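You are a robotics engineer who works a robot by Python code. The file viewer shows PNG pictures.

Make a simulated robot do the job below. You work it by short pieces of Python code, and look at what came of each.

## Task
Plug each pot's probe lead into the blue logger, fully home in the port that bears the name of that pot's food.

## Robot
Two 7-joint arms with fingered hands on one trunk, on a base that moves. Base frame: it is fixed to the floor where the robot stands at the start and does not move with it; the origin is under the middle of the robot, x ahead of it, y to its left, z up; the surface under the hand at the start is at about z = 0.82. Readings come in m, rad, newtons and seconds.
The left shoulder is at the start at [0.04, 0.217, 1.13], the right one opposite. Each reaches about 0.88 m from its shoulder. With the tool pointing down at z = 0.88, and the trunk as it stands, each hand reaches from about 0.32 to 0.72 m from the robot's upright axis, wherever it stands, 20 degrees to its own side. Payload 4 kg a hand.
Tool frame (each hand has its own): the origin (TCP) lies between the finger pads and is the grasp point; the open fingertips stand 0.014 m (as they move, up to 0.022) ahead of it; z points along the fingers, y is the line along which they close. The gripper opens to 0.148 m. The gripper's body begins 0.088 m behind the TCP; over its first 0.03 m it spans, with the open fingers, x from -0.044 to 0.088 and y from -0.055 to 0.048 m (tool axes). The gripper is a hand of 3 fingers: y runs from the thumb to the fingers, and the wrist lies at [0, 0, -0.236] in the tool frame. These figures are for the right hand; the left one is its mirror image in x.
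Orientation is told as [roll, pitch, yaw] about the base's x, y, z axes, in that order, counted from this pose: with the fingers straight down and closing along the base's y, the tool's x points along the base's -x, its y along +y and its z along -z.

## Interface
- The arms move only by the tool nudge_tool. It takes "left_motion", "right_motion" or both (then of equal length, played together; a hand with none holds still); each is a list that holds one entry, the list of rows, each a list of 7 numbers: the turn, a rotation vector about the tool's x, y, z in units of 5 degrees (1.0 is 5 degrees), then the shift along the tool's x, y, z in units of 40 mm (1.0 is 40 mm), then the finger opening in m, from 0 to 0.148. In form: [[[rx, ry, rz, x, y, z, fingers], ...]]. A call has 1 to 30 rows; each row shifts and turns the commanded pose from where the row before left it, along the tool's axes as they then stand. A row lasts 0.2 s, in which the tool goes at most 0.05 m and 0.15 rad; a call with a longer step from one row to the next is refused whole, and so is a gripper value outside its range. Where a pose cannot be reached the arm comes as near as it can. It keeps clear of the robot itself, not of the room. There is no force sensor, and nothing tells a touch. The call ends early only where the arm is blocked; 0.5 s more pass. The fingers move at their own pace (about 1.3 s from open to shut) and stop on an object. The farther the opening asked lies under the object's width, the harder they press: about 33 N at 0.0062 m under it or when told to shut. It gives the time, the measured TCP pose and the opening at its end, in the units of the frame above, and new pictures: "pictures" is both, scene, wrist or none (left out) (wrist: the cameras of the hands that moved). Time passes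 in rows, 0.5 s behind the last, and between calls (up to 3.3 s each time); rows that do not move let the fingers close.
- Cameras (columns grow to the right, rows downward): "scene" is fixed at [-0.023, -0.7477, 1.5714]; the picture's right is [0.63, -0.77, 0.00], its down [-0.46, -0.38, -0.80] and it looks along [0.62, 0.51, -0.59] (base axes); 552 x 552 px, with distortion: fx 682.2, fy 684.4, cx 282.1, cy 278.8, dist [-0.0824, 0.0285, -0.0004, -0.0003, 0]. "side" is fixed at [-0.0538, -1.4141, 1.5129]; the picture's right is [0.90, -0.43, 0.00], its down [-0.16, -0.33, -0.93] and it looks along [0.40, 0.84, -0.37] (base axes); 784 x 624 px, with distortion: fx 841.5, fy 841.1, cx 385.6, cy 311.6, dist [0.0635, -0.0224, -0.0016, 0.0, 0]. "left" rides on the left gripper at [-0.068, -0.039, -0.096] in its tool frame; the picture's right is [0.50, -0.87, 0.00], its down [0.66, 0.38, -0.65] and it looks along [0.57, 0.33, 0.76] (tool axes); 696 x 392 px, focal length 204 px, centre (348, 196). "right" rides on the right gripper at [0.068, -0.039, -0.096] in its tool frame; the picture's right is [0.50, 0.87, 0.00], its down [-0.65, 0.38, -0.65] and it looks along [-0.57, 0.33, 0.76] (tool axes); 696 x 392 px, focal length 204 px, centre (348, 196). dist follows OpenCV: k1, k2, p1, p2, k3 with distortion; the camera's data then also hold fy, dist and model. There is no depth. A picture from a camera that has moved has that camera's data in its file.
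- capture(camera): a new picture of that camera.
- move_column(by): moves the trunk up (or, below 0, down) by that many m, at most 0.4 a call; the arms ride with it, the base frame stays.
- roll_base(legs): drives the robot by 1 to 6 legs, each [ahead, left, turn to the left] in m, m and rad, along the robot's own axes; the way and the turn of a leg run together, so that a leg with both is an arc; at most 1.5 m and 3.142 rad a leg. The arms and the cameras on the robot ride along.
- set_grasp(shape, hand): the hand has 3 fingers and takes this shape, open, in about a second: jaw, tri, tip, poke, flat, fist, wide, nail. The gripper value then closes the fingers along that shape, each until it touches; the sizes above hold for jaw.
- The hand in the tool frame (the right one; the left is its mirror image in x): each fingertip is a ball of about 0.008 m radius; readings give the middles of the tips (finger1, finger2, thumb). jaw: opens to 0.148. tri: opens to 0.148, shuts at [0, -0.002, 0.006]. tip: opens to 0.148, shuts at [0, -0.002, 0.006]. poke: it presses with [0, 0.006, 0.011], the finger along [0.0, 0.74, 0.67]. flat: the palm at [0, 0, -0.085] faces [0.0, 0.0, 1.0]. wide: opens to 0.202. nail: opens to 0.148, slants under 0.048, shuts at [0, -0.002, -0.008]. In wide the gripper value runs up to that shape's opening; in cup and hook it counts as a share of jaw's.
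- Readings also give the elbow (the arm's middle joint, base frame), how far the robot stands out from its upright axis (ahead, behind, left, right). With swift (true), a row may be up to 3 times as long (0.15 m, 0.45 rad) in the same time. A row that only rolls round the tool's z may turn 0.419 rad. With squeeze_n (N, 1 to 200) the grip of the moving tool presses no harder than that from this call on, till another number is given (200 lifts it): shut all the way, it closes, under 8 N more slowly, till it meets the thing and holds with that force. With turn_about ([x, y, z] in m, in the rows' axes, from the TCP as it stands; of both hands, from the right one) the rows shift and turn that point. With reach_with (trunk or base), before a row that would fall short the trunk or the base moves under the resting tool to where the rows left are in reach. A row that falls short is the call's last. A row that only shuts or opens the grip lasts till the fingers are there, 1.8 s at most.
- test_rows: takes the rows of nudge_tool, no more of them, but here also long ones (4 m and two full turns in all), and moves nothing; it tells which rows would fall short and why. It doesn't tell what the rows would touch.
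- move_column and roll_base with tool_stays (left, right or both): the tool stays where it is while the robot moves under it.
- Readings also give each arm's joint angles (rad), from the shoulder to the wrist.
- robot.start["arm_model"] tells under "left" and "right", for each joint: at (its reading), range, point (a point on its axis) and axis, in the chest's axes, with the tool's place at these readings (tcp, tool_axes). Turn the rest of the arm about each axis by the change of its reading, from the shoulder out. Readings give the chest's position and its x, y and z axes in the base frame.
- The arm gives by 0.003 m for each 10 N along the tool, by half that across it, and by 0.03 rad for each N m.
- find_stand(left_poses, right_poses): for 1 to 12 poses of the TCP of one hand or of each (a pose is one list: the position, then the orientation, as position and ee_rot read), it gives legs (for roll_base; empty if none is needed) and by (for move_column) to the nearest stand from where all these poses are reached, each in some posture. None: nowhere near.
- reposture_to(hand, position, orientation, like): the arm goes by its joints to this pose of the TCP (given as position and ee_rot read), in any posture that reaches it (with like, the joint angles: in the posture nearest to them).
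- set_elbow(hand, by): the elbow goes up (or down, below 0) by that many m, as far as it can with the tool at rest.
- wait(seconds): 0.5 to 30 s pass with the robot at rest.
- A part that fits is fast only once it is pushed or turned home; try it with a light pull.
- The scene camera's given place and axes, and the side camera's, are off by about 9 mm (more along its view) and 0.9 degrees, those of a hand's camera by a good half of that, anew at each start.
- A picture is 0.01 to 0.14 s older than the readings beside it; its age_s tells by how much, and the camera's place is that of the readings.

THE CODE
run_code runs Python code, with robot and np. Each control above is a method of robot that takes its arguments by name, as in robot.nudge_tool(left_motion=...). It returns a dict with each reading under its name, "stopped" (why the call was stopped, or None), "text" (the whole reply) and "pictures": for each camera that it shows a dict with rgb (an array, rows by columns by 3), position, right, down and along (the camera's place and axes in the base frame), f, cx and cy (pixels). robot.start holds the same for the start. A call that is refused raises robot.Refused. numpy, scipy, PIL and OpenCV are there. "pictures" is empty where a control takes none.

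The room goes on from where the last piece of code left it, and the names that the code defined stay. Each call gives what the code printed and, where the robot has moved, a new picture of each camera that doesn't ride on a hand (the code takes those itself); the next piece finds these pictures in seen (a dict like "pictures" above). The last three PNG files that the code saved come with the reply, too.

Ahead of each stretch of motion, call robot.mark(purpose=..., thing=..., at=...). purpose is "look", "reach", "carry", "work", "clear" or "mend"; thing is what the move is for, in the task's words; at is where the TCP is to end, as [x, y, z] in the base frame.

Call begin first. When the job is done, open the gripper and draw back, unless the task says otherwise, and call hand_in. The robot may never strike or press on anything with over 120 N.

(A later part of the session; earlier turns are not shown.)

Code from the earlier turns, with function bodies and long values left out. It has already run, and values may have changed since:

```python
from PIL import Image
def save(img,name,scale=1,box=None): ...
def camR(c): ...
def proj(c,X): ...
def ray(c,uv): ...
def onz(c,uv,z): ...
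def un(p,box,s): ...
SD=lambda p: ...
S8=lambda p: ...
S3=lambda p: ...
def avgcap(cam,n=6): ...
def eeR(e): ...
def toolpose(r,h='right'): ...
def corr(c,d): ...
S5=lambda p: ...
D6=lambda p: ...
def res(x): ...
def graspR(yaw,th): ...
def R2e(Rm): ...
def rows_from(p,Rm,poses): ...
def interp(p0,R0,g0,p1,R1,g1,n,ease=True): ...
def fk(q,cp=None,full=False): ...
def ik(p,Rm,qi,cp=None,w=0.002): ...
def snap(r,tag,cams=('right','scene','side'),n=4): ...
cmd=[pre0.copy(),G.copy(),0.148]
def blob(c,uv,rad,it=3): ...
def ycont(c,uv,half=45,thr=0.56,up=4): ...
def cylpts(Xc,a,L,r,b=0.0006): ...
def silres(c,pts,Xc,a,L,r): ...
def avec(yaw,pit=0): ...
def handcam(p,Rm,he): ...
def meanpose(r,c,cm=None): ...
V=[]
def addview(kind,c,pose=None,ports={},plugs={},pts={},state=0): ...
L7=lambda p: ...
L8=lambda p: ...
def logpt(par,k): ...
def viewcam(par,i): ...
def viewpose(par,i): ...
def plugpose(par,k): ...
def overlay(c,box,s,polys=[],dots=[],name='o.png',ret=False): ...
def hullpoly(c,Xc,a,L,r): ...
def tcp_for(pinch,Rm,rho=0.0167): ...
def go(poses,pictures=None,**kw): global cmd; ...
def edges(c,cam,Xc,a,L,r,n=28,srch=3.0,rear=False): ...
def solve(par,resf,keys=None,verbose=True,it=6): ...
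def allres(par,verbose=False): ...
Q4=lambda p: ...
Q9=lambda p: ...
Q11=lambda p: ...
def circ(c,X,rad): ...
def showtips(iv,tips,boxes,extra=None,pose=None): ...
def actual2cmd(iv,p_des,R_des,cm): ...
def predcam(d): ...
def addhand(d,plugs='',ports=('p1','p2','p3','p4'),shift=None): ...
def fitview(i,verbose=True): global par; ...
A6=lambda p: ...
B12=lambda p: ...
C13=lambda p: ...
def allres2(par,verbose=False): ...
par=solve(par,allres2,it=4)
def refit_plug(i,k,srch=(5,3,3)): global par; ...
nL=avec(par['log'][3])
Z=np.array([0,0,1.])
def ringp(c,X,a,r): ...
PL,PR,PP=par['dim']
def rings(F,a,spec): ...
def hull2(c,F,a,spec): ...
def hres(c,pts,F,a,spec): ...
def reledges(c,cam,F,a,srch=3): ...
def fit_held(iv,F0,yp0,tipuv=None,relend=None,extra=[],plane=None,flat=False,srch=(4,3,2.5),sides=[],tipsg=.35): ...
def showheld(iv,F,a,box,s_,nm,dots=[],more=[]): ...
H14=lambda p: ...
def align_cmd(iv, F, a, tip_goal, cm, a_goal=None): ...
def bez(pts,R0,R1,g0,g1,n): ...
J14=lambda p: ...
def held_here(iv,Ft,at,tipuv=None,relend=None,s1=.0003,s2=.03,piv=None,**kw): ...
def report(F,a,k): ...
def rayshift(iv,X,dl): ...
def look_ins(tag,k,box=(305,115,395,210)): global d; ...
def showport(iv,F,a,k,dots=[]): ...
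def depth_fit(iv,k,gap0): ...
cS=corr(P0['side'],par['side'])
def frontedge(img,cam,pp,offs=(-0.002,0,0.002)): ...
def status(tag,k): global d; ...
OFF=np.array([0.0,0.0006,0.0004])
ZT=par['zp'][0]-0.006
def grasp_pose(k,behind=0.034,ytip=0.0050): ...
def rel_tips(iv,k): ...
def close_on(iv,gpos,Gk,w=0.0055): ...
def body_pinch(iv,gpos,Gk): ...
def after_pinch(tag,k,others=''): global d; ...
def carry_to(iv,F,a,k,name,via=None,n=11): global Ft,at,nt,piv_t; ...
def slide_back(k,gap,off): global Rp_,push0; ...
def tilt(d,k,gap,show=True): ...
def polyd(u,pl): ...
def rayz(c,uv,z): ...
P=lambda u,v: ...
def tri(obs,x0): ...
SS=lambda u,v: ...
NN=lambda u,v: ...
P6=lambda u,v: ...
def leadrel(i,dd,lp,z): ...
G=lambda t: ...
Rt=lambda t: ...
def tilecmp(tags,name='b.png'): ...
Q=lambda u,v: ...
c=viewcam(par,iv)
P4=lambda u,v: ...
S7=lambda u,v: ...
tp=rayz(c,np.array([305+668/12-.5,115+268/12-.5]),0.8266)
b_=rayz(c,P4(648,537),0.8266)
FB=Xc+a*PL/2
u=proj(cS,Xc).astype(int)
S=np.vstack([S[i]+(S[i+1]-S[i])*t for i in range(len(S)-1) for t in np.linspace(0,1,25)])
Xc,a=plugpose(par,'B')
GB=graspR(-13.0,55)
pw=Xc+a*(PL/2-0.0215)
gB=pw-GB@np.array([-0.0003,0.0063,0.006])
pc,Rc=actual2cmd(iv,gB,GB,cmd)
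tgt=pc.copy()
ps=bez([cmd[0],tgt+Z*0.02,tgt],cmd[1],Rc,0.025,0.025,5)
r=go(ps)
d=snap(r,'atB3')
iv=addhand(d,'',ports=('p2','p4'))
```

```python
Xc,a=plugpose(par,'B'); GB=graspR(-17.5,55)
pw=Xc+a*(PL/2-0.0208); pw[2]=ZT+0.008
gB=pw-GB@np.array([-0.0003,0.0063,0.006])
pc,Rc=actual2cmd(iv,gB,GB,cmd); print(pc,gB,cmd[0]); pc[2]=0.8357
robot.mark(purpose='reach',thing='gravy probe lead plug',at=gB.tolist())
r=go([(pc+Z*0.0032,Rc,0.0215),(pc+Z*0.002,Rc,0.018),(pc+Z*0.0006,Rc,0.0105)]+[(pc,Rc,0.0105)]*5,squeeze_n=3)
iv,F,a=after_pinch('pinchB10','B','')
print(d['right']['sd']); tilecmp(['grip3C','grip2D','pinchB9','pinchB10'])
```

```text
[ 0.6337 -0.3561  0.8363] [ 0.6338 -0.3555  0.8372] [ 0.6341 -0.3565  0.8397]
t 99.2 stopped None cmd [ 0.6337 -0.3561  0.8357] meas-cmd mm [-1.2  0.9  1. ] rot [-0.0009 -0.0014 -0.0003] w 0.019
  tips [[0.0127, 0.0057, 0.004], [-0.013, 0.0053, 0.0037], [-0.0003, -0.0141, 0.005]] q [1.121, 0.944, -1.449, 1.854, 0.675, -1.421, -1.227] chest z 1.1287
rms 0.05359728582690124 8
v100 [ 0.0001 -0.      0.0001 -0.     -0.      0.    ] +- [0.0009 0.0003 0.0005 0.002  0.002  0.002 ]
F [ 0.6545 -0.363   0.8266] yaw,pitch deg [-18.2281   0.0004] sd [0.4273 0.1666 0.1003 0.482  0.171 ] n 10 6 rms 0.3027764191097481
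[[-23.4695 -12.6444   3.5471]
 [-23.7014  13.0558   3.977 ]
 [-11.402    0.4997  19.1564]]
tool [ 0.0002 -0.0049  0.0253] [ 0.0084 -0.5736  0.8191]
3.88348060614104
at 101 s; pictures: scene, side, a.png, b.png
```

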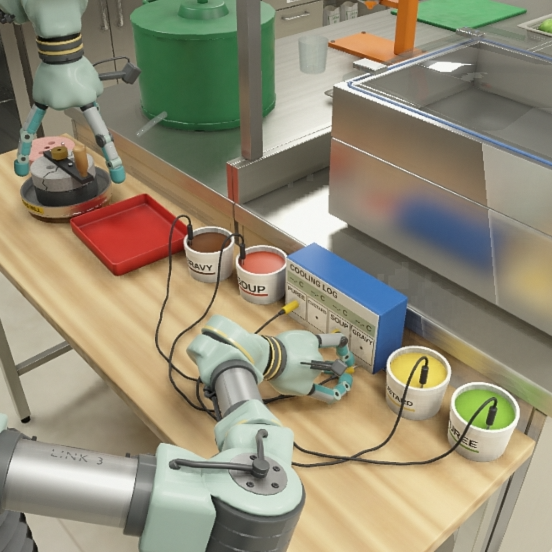

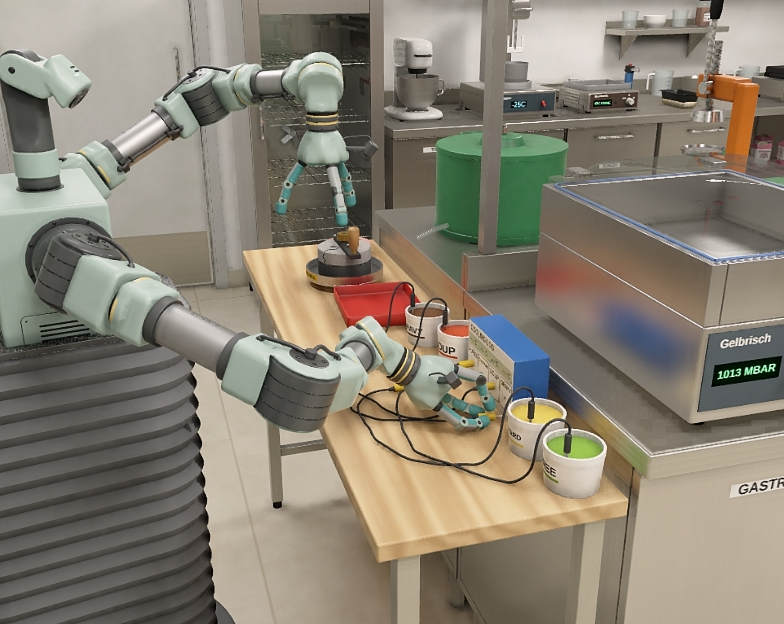

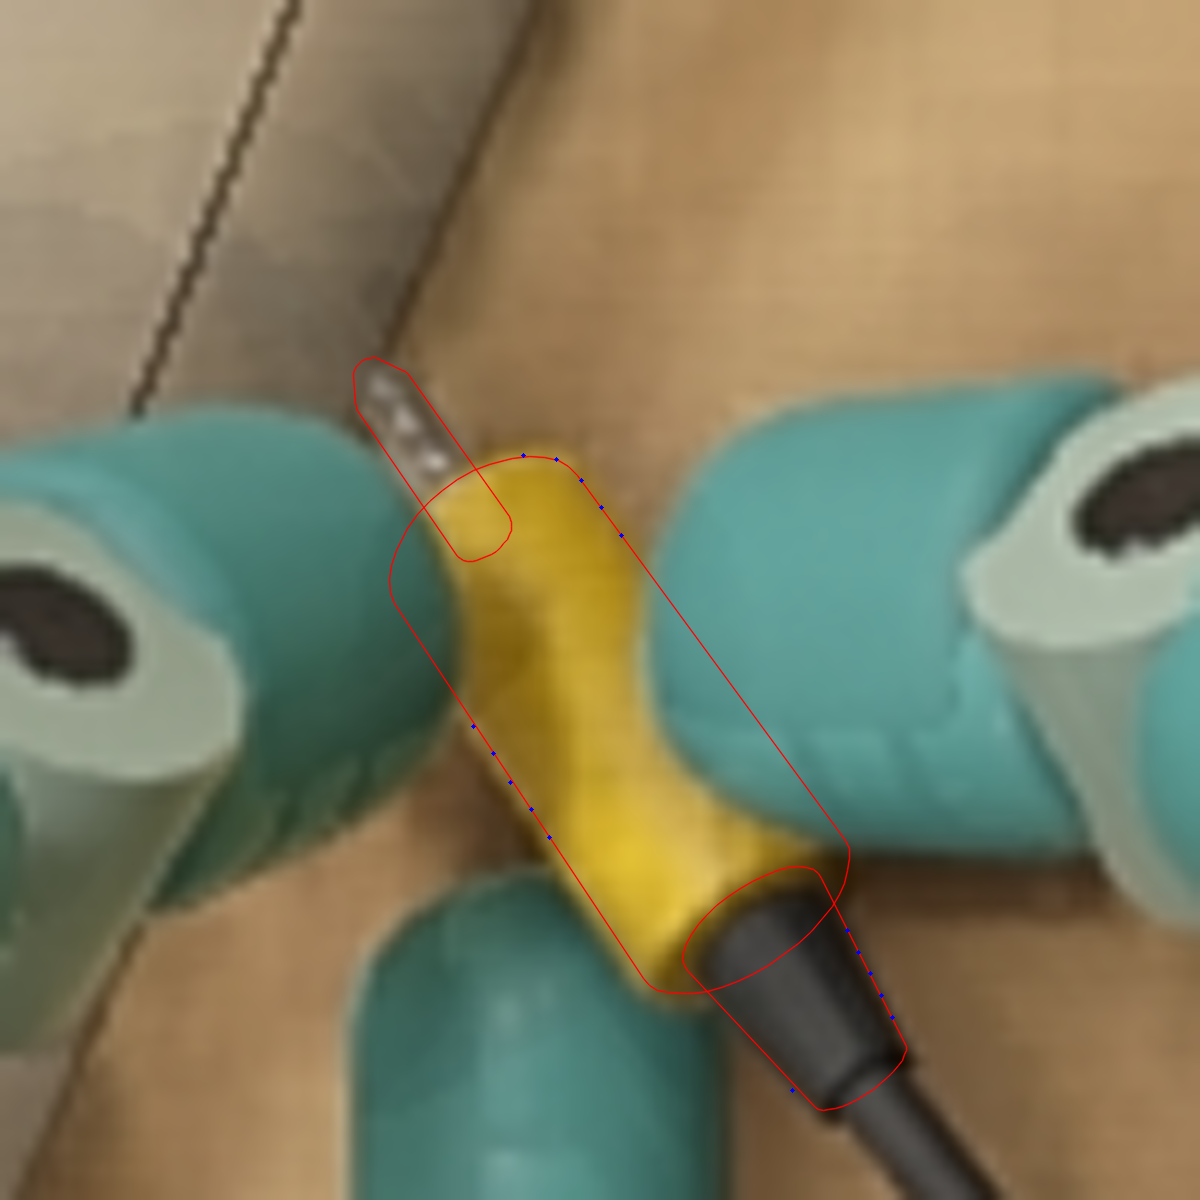

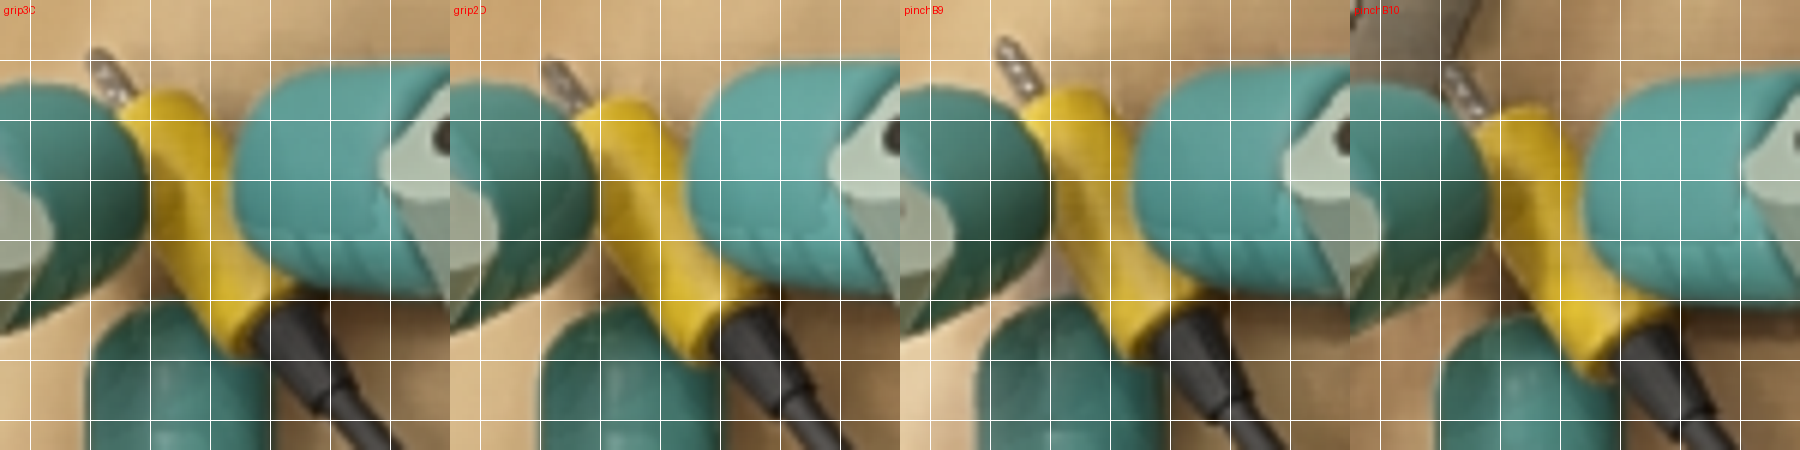

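```python
r=robot.wait(seconds=0.5); print(r['clock'],r['right_grip_width'],r['right_fingertips'],(toolpose(r)[0]-cmd[0])*1e3)
iv,F,a=after_pinch('pinchB11','B','')
print(d['right']['sd']); tilecmp(['grip3C','grip2D','pinchB10','pinchB11']); print(r['text'])
```

```text
103.3 0.0183 [[0.0125, 0.0066, 0.0057], [-0.013, 0.0053, 0.0037], [-0.0003, -0.0141, 0.005]] [-1.1648  0.9086  0.7   ]
rms 0.04310937042419077 8
v101 [ 0.0001 -0.0001  0.0001  0.     -0.     -0.    ] +- [0.0009 0.0003 0.0005 0.002  0.002  0.002 ]
F [ 0.655  -0.363   0.8266] yaw,pitch deg [-17.7726  -0.0025] sd [0.4879 0.1708 0.1001 0.5328 0.171 ] n 10 5 rms 0.3025790228973582
[[-23.1612 -12.4549   1.606 ]
 [-24.0598  13.0507   3.7501]
 [-11.8643   0.394   18.9291]]
tool [ 0.     -0.0054  0.0256] [ 0.0002 -0.5736  0.8191]
7.35110919279836
clock: 103.3
left_position: [0.5182, 0.0428, 1.11]
left_ee_rot: [0.003, 0.002, 0.0]
left_grip_width: 0.1479
left_shape: jaw
left_fingertips: [[-0.0707, 0.0411, 0.0054], [0.0711, 0.0408, 0.0055], [0.0, -0.0821, 0.0058]]
left_joint angles: [2.073, 0.237, -1.698, 1.314, -1.81, 2.087, -1.206]
left_elbow: [0.3596, 0.2732, 1.3029]
right_position: [0.6325, -0.3552, 0.8364]
right_ee_rot: [-0.96, 0.002, 1.261]
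right_grip_width: 0.0183
right_shape: jaw
right_fingertips: [[0.0125, 0.0066, 0.0057], [-0.013, 0.0053, 0.0037], [-0.0003, -0.0141, 0.005]]
right_joint angles: [1.121, 0.944, -1.449, 1.852, 0.674, -1.421, -1.227]
right_elbow: [0.2561, -0.4942, 1.0286]
trunk travel left (down, up): [-0.3, 0.206]
robot x, y, heading: [0.0006, 0.0036, -0.002]
stands out: [0.656, 0.276, 0.342, 0.567]
chest position: [0.0045, -0.0008, 1.1287]
chest axes: [[1.0, 0.0, -0.0042], [0.0, 1.0, 0.0012], [0.0042, -0.0012, 1.0]]
at 105 s; pictures: scene, side, a.png, b.png
```

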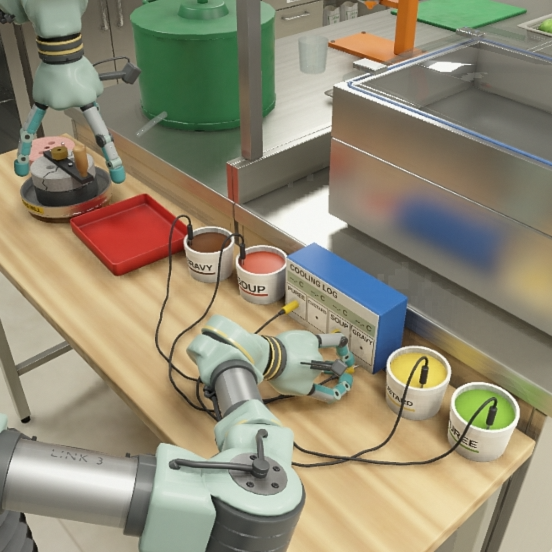

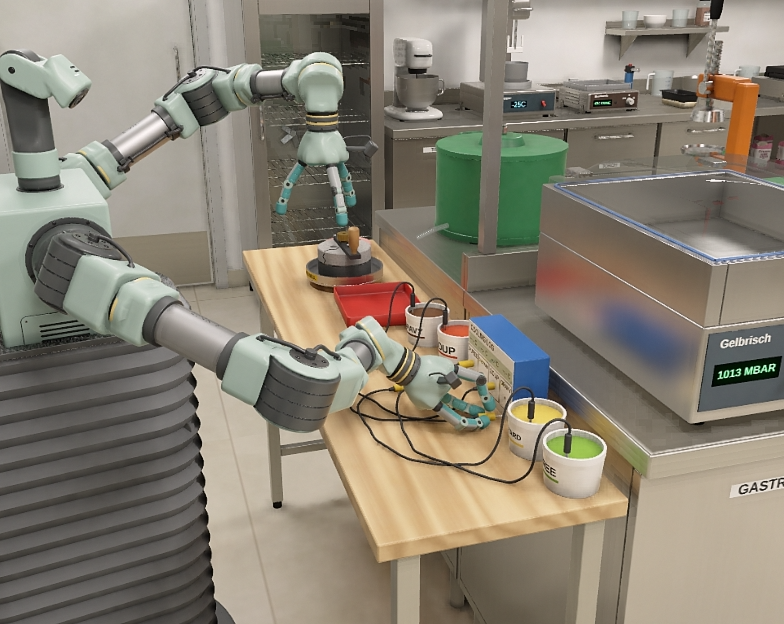

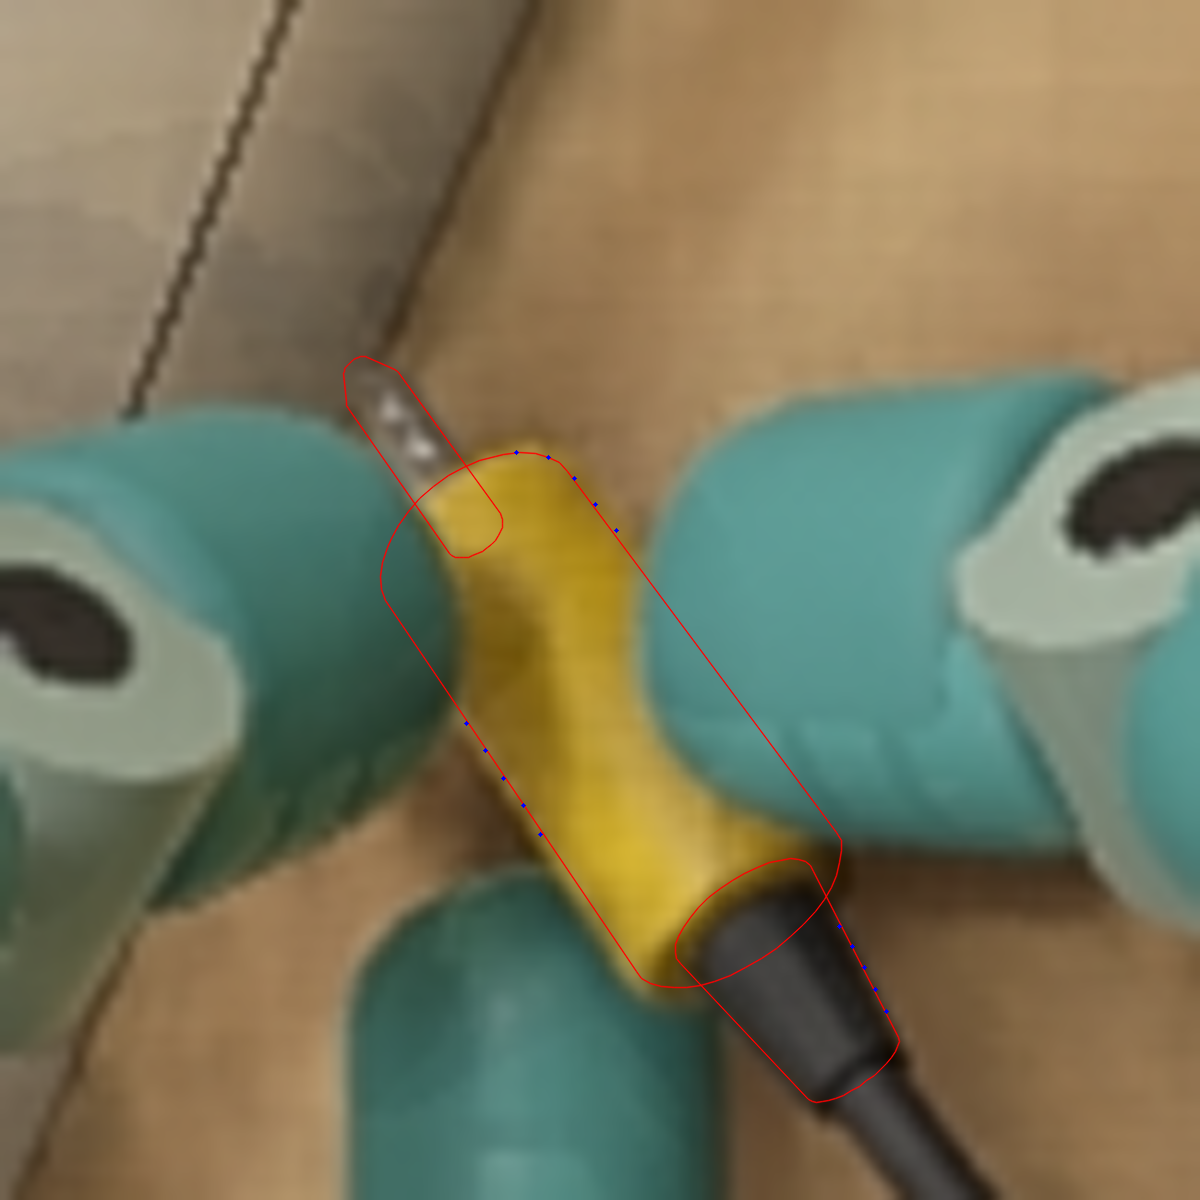

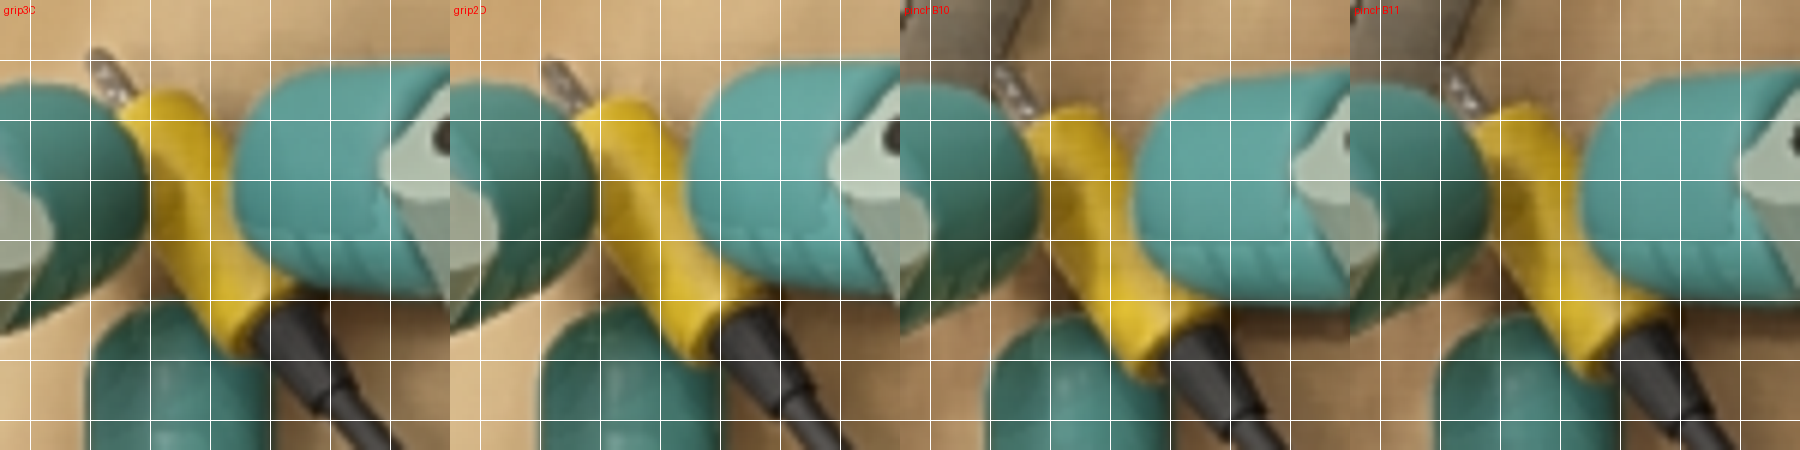

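```python
c0,R0=cmd[0].copy(),cmd[1].copy()
robot.mark(purpose='mend',thing='gravy probe lead plug',at=(c0+OFF).tolist())
at_=lambda z:np.r_[c0[:2]+a[:2]*0.0005,z]
r=go([(at_(0.8385),R0,0.0215),(at_(0.8391),R0,0.0215),(at_(0.8386),R0,0.0175),(at_(0.8379),R0,0.0105),(at_(0.8375),R0,0.0105),(at_(0.8370),R0,0.0105),(at_(0.8364),R0,0.0105),(at_(0.8360),R0,0.0105)],squeeze_n=3)
iv,F,a=after_pinch('pinchB12','B','')
print(d['right']['sd']); tilecmp(['grip3C','grip2D','pinchB9','pinchB12'])
```

```text
t 107.3 stopped None cmd [ 0.6341 -0.3563  0.836 ] meas-cmd mm [ 0.1  0.4 -0.1] rot [ 0.001  -0.002   0.0017] w 0.0122
  tips [[0.0132, 0.0047, 0.0065], [-0.0143, 0.005, 0.0066], [0.0, -0.0126, 0.0049]] q [1.121, 0.944, -1.447, 1.848, 0.675, -1.415, -1.232] chest z 1.1287
rms 0.05259609654327067 8
v102 [ 0.0001 -0.0001  0.0001  0.     -0.     -0.    ] +- [0.0009 0.0003 0.0005 0.002  0.002  0.002 ]
F [ 0.6563 -0.3645  0.8266] yaw,pitch deg [-19.3483  -0.0017] sd [0.4898 0.1968 0.1001 0.6141 0.171 ] n 7 5 rms 0.3045083003572166
[[-21.476  -12.6269   2.4817]
 [-22.3418  14.8593   2.1553]
 [-13.2248   0.8239  17.5507]]
tool [ 0.0012 -0.0058  0.0258] [ 0.0282 -0.5741  0.8183]
0.7152587500411467
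at 107 s; pictures: scene, side, a.png, b.png
```

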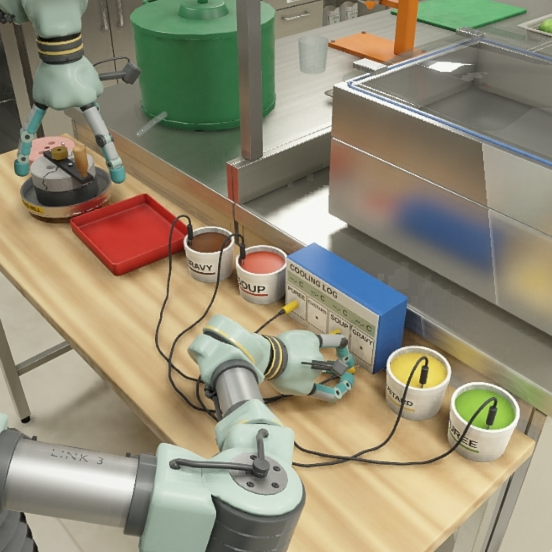

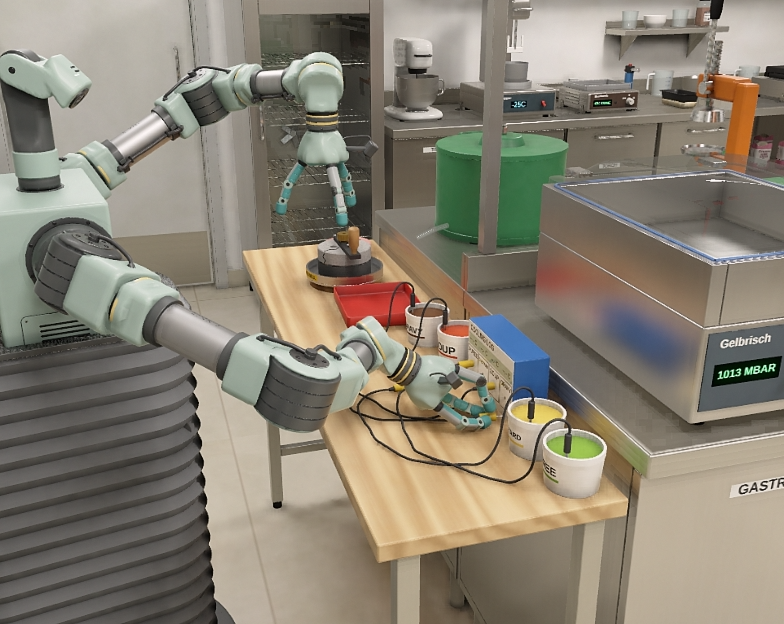

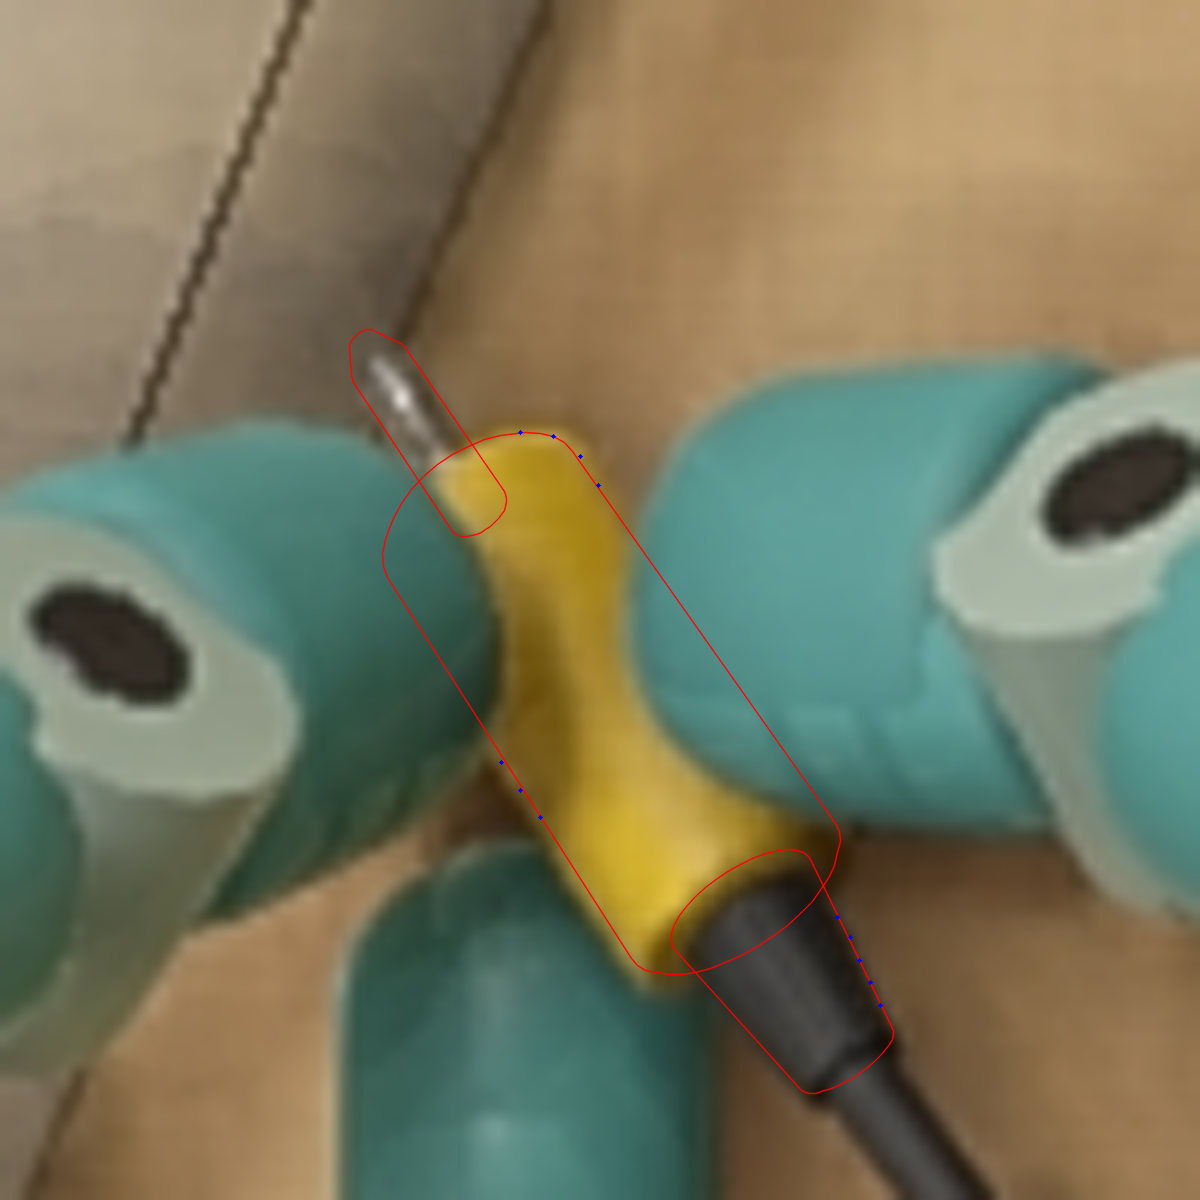

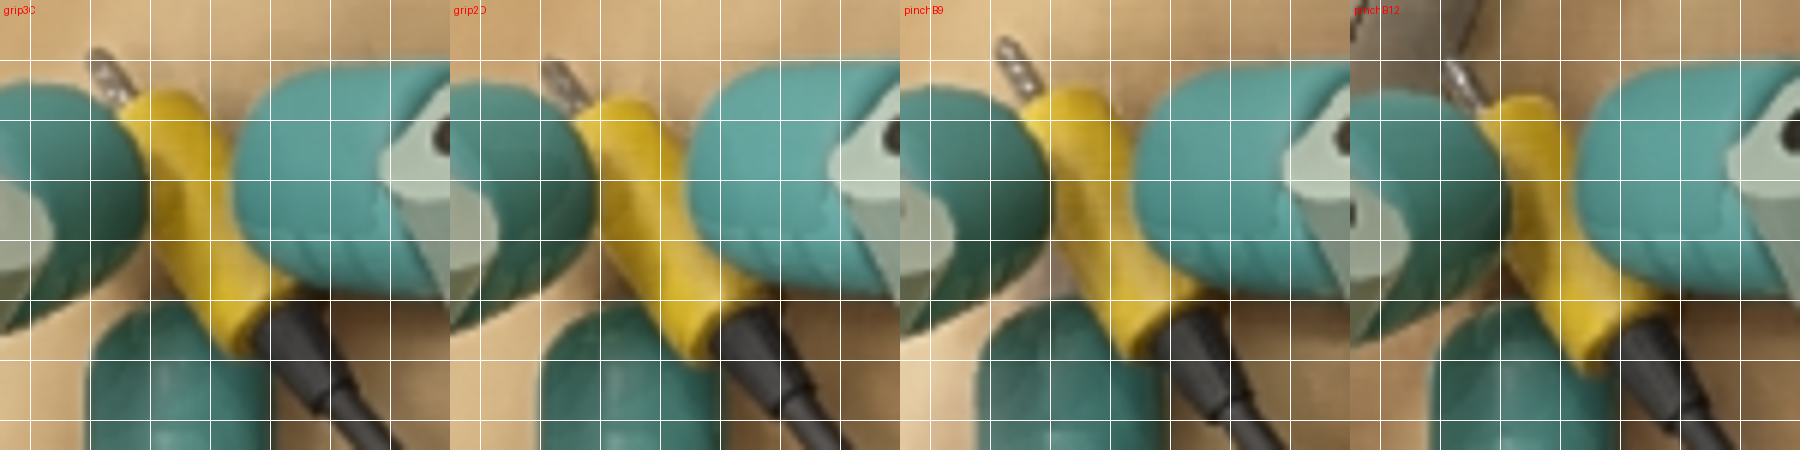

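```python
r=go([(cmd[0],cmd[1],0.0105)]*3,squeeze_n=200)
iv,F,a=after_pinch('pinchB13','B','')
print(d['right']['sd']); tilecmp(['grip3C','grip2D','pinchB12','pinchB13'])
```

```text
t 108.5 stopped None cmd [ 0.6341 -0.3563  0.836 ] meas-cmd mm [-0.7  0.1  2. ] rot [ 0.0026 -0.0035 -0.0003] w 0.0115
  tips [[0.0125, 0.0065, 0.0055], [-0.0124, 0.0067, 0.0061], [-0.0002, -0.0138, 0.0064]] q [1.122, 0.944, -1.447, 1.848, 0.674, -1.415, -1.232] chest z 1.1284
rms 0.02820989633837734 8
v103 [ 0.     -0.0001  0.      0.      0.     -0.    ] +- [0.0009 0.0003 0.0005 0.002  0.002  0.002 ]
F [ 0.6562 -0.3646  0.8266] yaw,pitch deg [-19.7188  -0.0004] sd [0.399  0.1736 0.0998 0.4662 0.171 ] n 8 6 rms 0.23883175478461013
[[-23.1327 -11.9685   2.9999]
 [-23.6032  12.9299   2.4879]
 [-11.2267   1.1478  19.1367]]
tool [ 0.0013 -0.0045  0.0265] [ 0.0341 -0.5715  0.8199]
2.6048622130701826
at 109 s; pictures: scene, side, a.png, b.png
```

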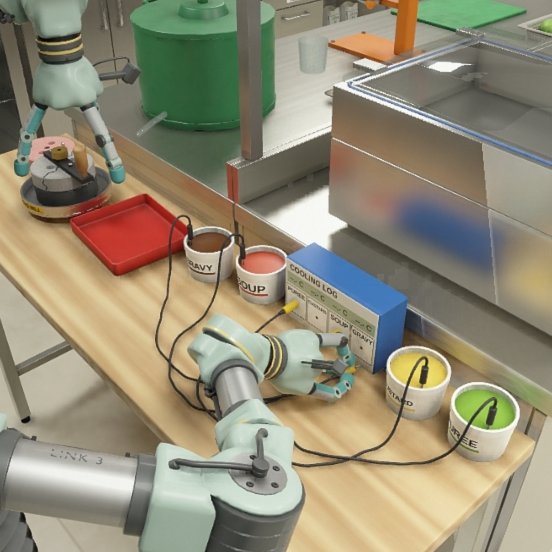

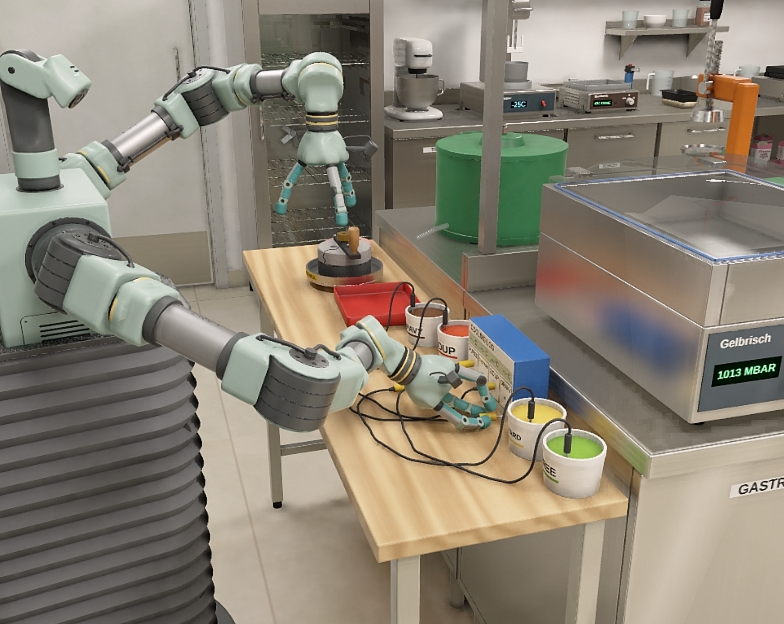

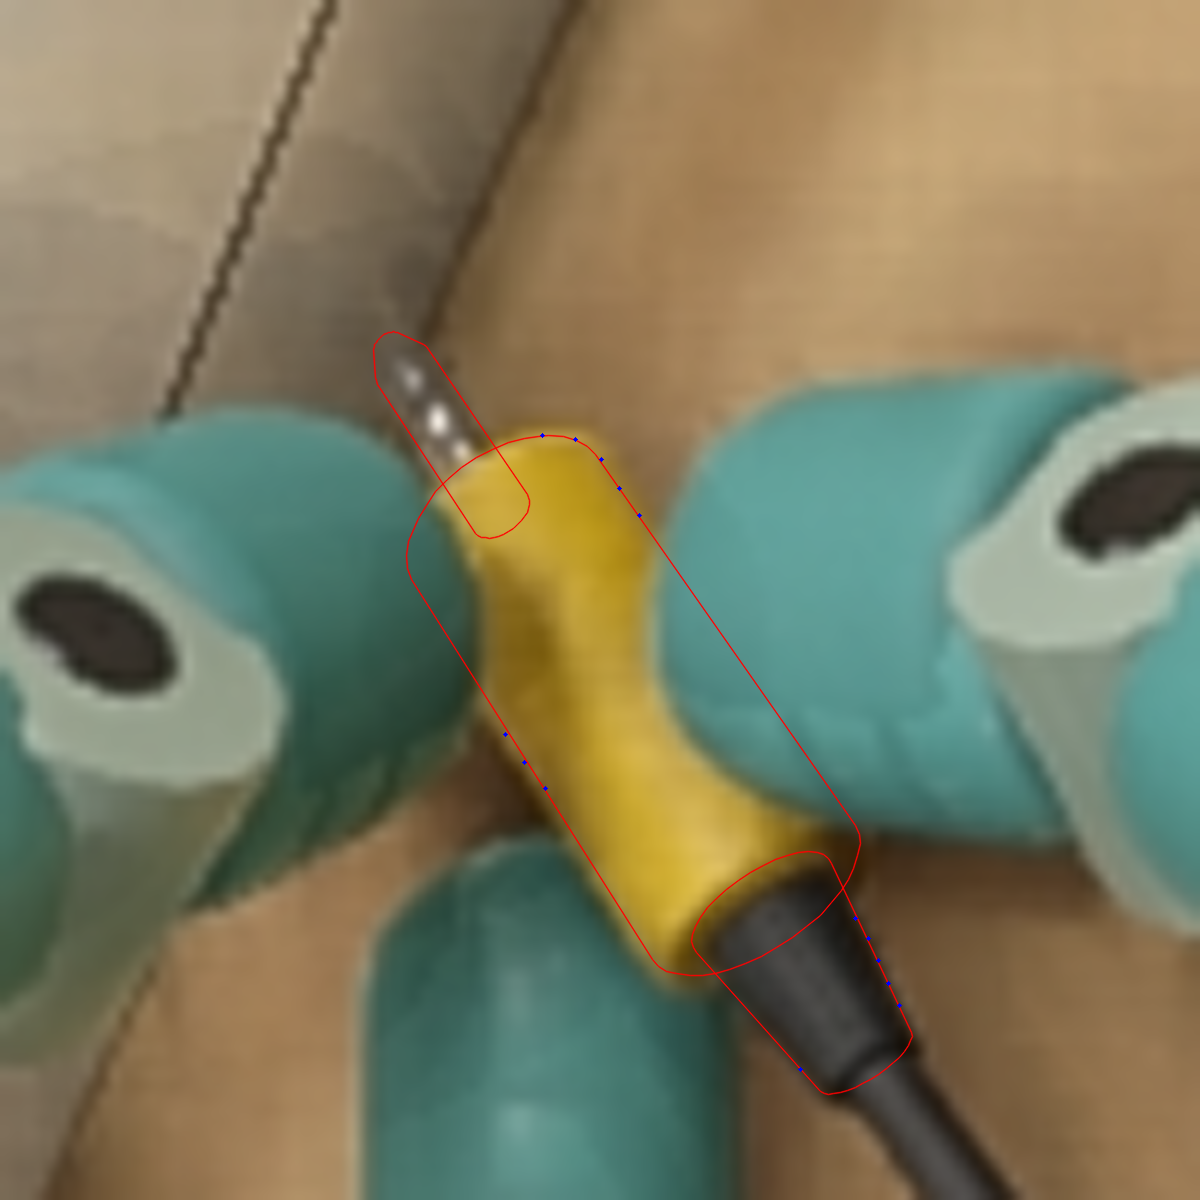

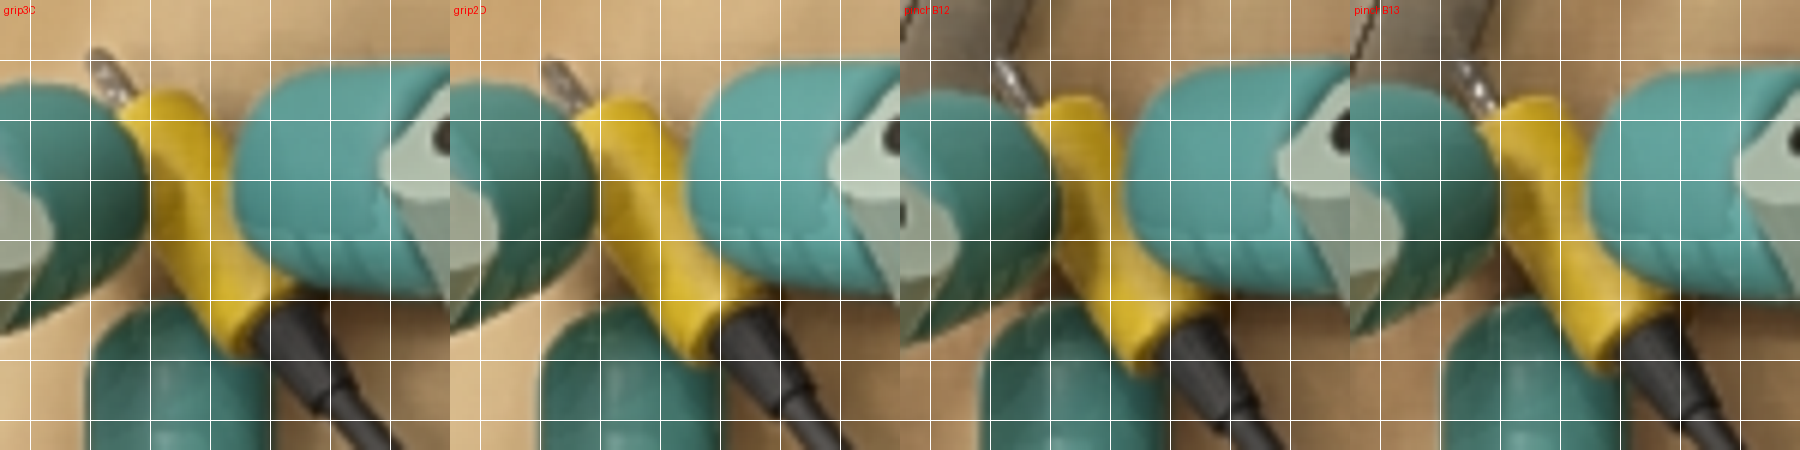

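```python
F0=F-a*0.0004
p,Rm=viewpose(par,iv); Ft=Rm.T@(F0-p); at=Rm.T@a; piv_t=Rm.T@(F0-a*0.023-p); nt=Rm.T@np.cross(Z,a)
cm=[p-np.array([-0.0003,0.0005,0.0002]),cmd[1]]
pc,Rc=align_cmd(iv,F0,a,logpt(par,'p4')-nL*0.006+Z*0.0005,cm,a_goal=avec(par['log'][3],-0.03)); print(pc,cmd[0])
robot.mark(purpose='carry',thing='gravy probe lead plug',at=(pc+OFF).tolist())
c0=cmd[0].copy(); g=cmd[2]; c1=c0+Z*0.008-nL*0.002
r=go([(c0+Z*0.0035-nL*0.0007,cmd[1],g),(c1,cmd[1],g)]+bez([c1,c1+Z*0.018-nL*0.005,pc],cmd[1],Rc,g,g,5))
d=snap(r,'preinsB3',n=3); d['cmd']=(cmd[0].copy(),cmd[1].copy()); iv=addhand(d,'',ports=('p2','p4')); print(V[iv]['pts'])
save(d['right'],'a.png',12,(305,115,395,210))
u=proj(cS,logpt(par,'p4')).astype(int); print(u); save(d['side'],'b.png',24,(u[0]-25,u[1]-12,u[0]+10,u[1]+14))
```

```text
[ 0.6288 -0.3596  0.8721] [ 0.6341 -0.3563  0.836 ]
t 110.6 stopped None cmd [ 0.6288 -0.3596  0.8721] meas-cmd mm [-0.1 -0.1 -0.3] rot [ 0.0013 -0.0037 -0.005 ] w 0.0109
  tips [[0.0117, 0.0072, 0.0061], [-0.0119, 0.0054, 0.0063], [-0.0002, -0.0138, 0.0064]] q [1.218, 1.058, -1.475, 1.901, 0.757, -1.19, -1.491] chest z 1.1294
rms 0.27251149519676027 10
v104 [ 0.0005  0.0002 -0.0005  0.      0.0001 -0.0006] +- [0.0003 0.0002 0.0003 0.0017 0.002  0.0017]
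{'p2': array([282.5034, 213.1572]), 'p4': array([328.5057, 132.5283])}
[504 397]
at 111 s; pictures: scene, side, a.png, b.png
```

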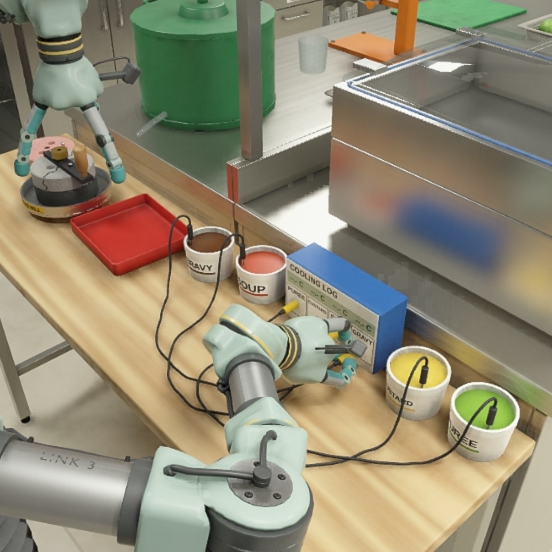

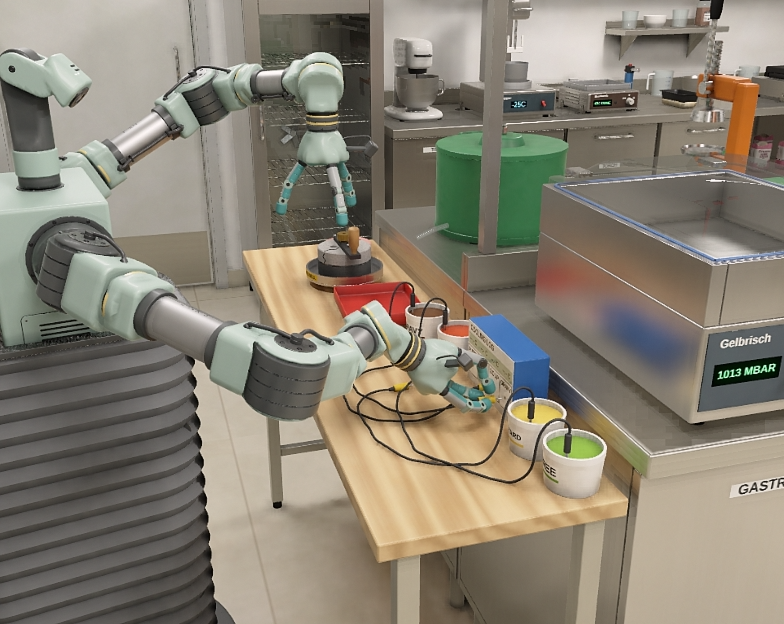

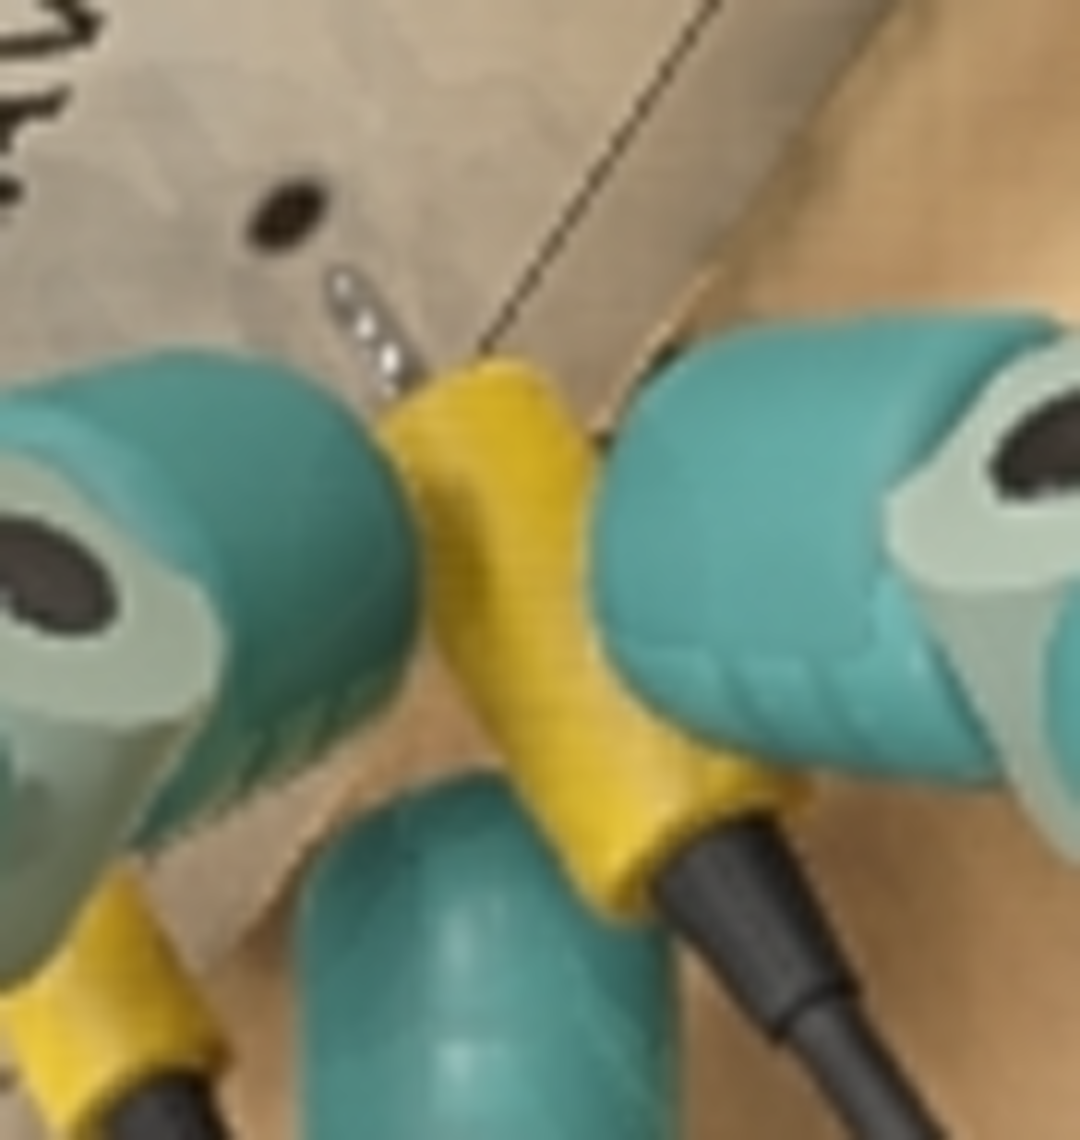

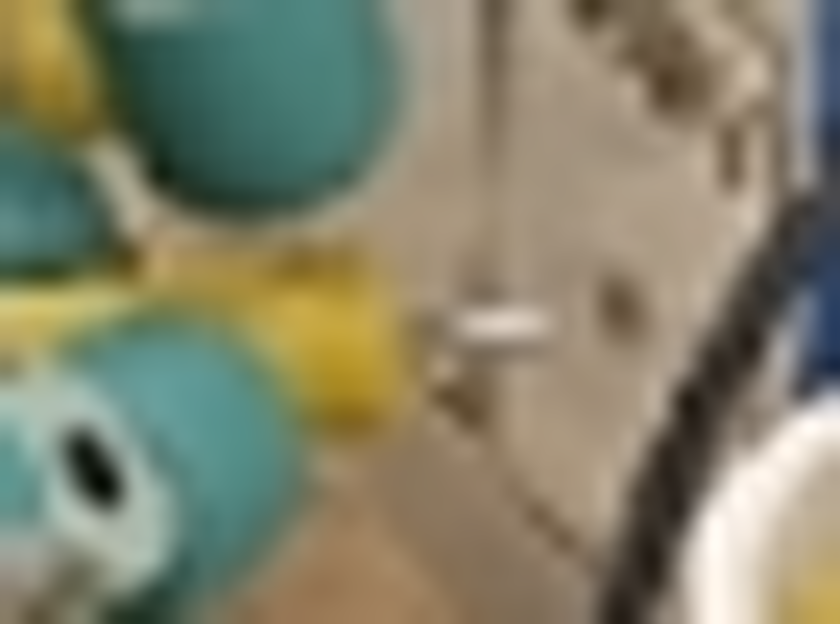

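```python
Q=lambda u,v:np.array([305+u/12-.5,115+v/12-.5])
F,a,e1,e2=held_here(iv,Ft,at,tipuv=Q(335,272),relend=Q(815,1003),s2=.02); report(F,a,'p4'); showport(iv,F,a,'p4',[e1,e2])
p,Rm=viewpose(par,iv); print('tool',Rm.T@(F-p),Rm.T@a,'before',Ft,at)
```

```text
F [ 0.652  -0.3639  0.86  ] yaw,pitch deg [-11.0705  -0.8974] sd [0.3013 0.2051 0.371  0.4355 0.6363] n 10 9 rms 0.613659250076559
tip-port (in,left,up) mm [-5.6613 -0.8414  0.5859] axis dev deg (left,up) [-1.7632 -0.8973]
tool [ 0.002  -0.0045  0.0265] [ 0.0603 -0.5825  0.8106] before [ 0.0013 -0.0043  0.0262] [ 0.0341 -0.5715  0.8199]
at 111 s; pictures: a.png, c.png, b.png
```

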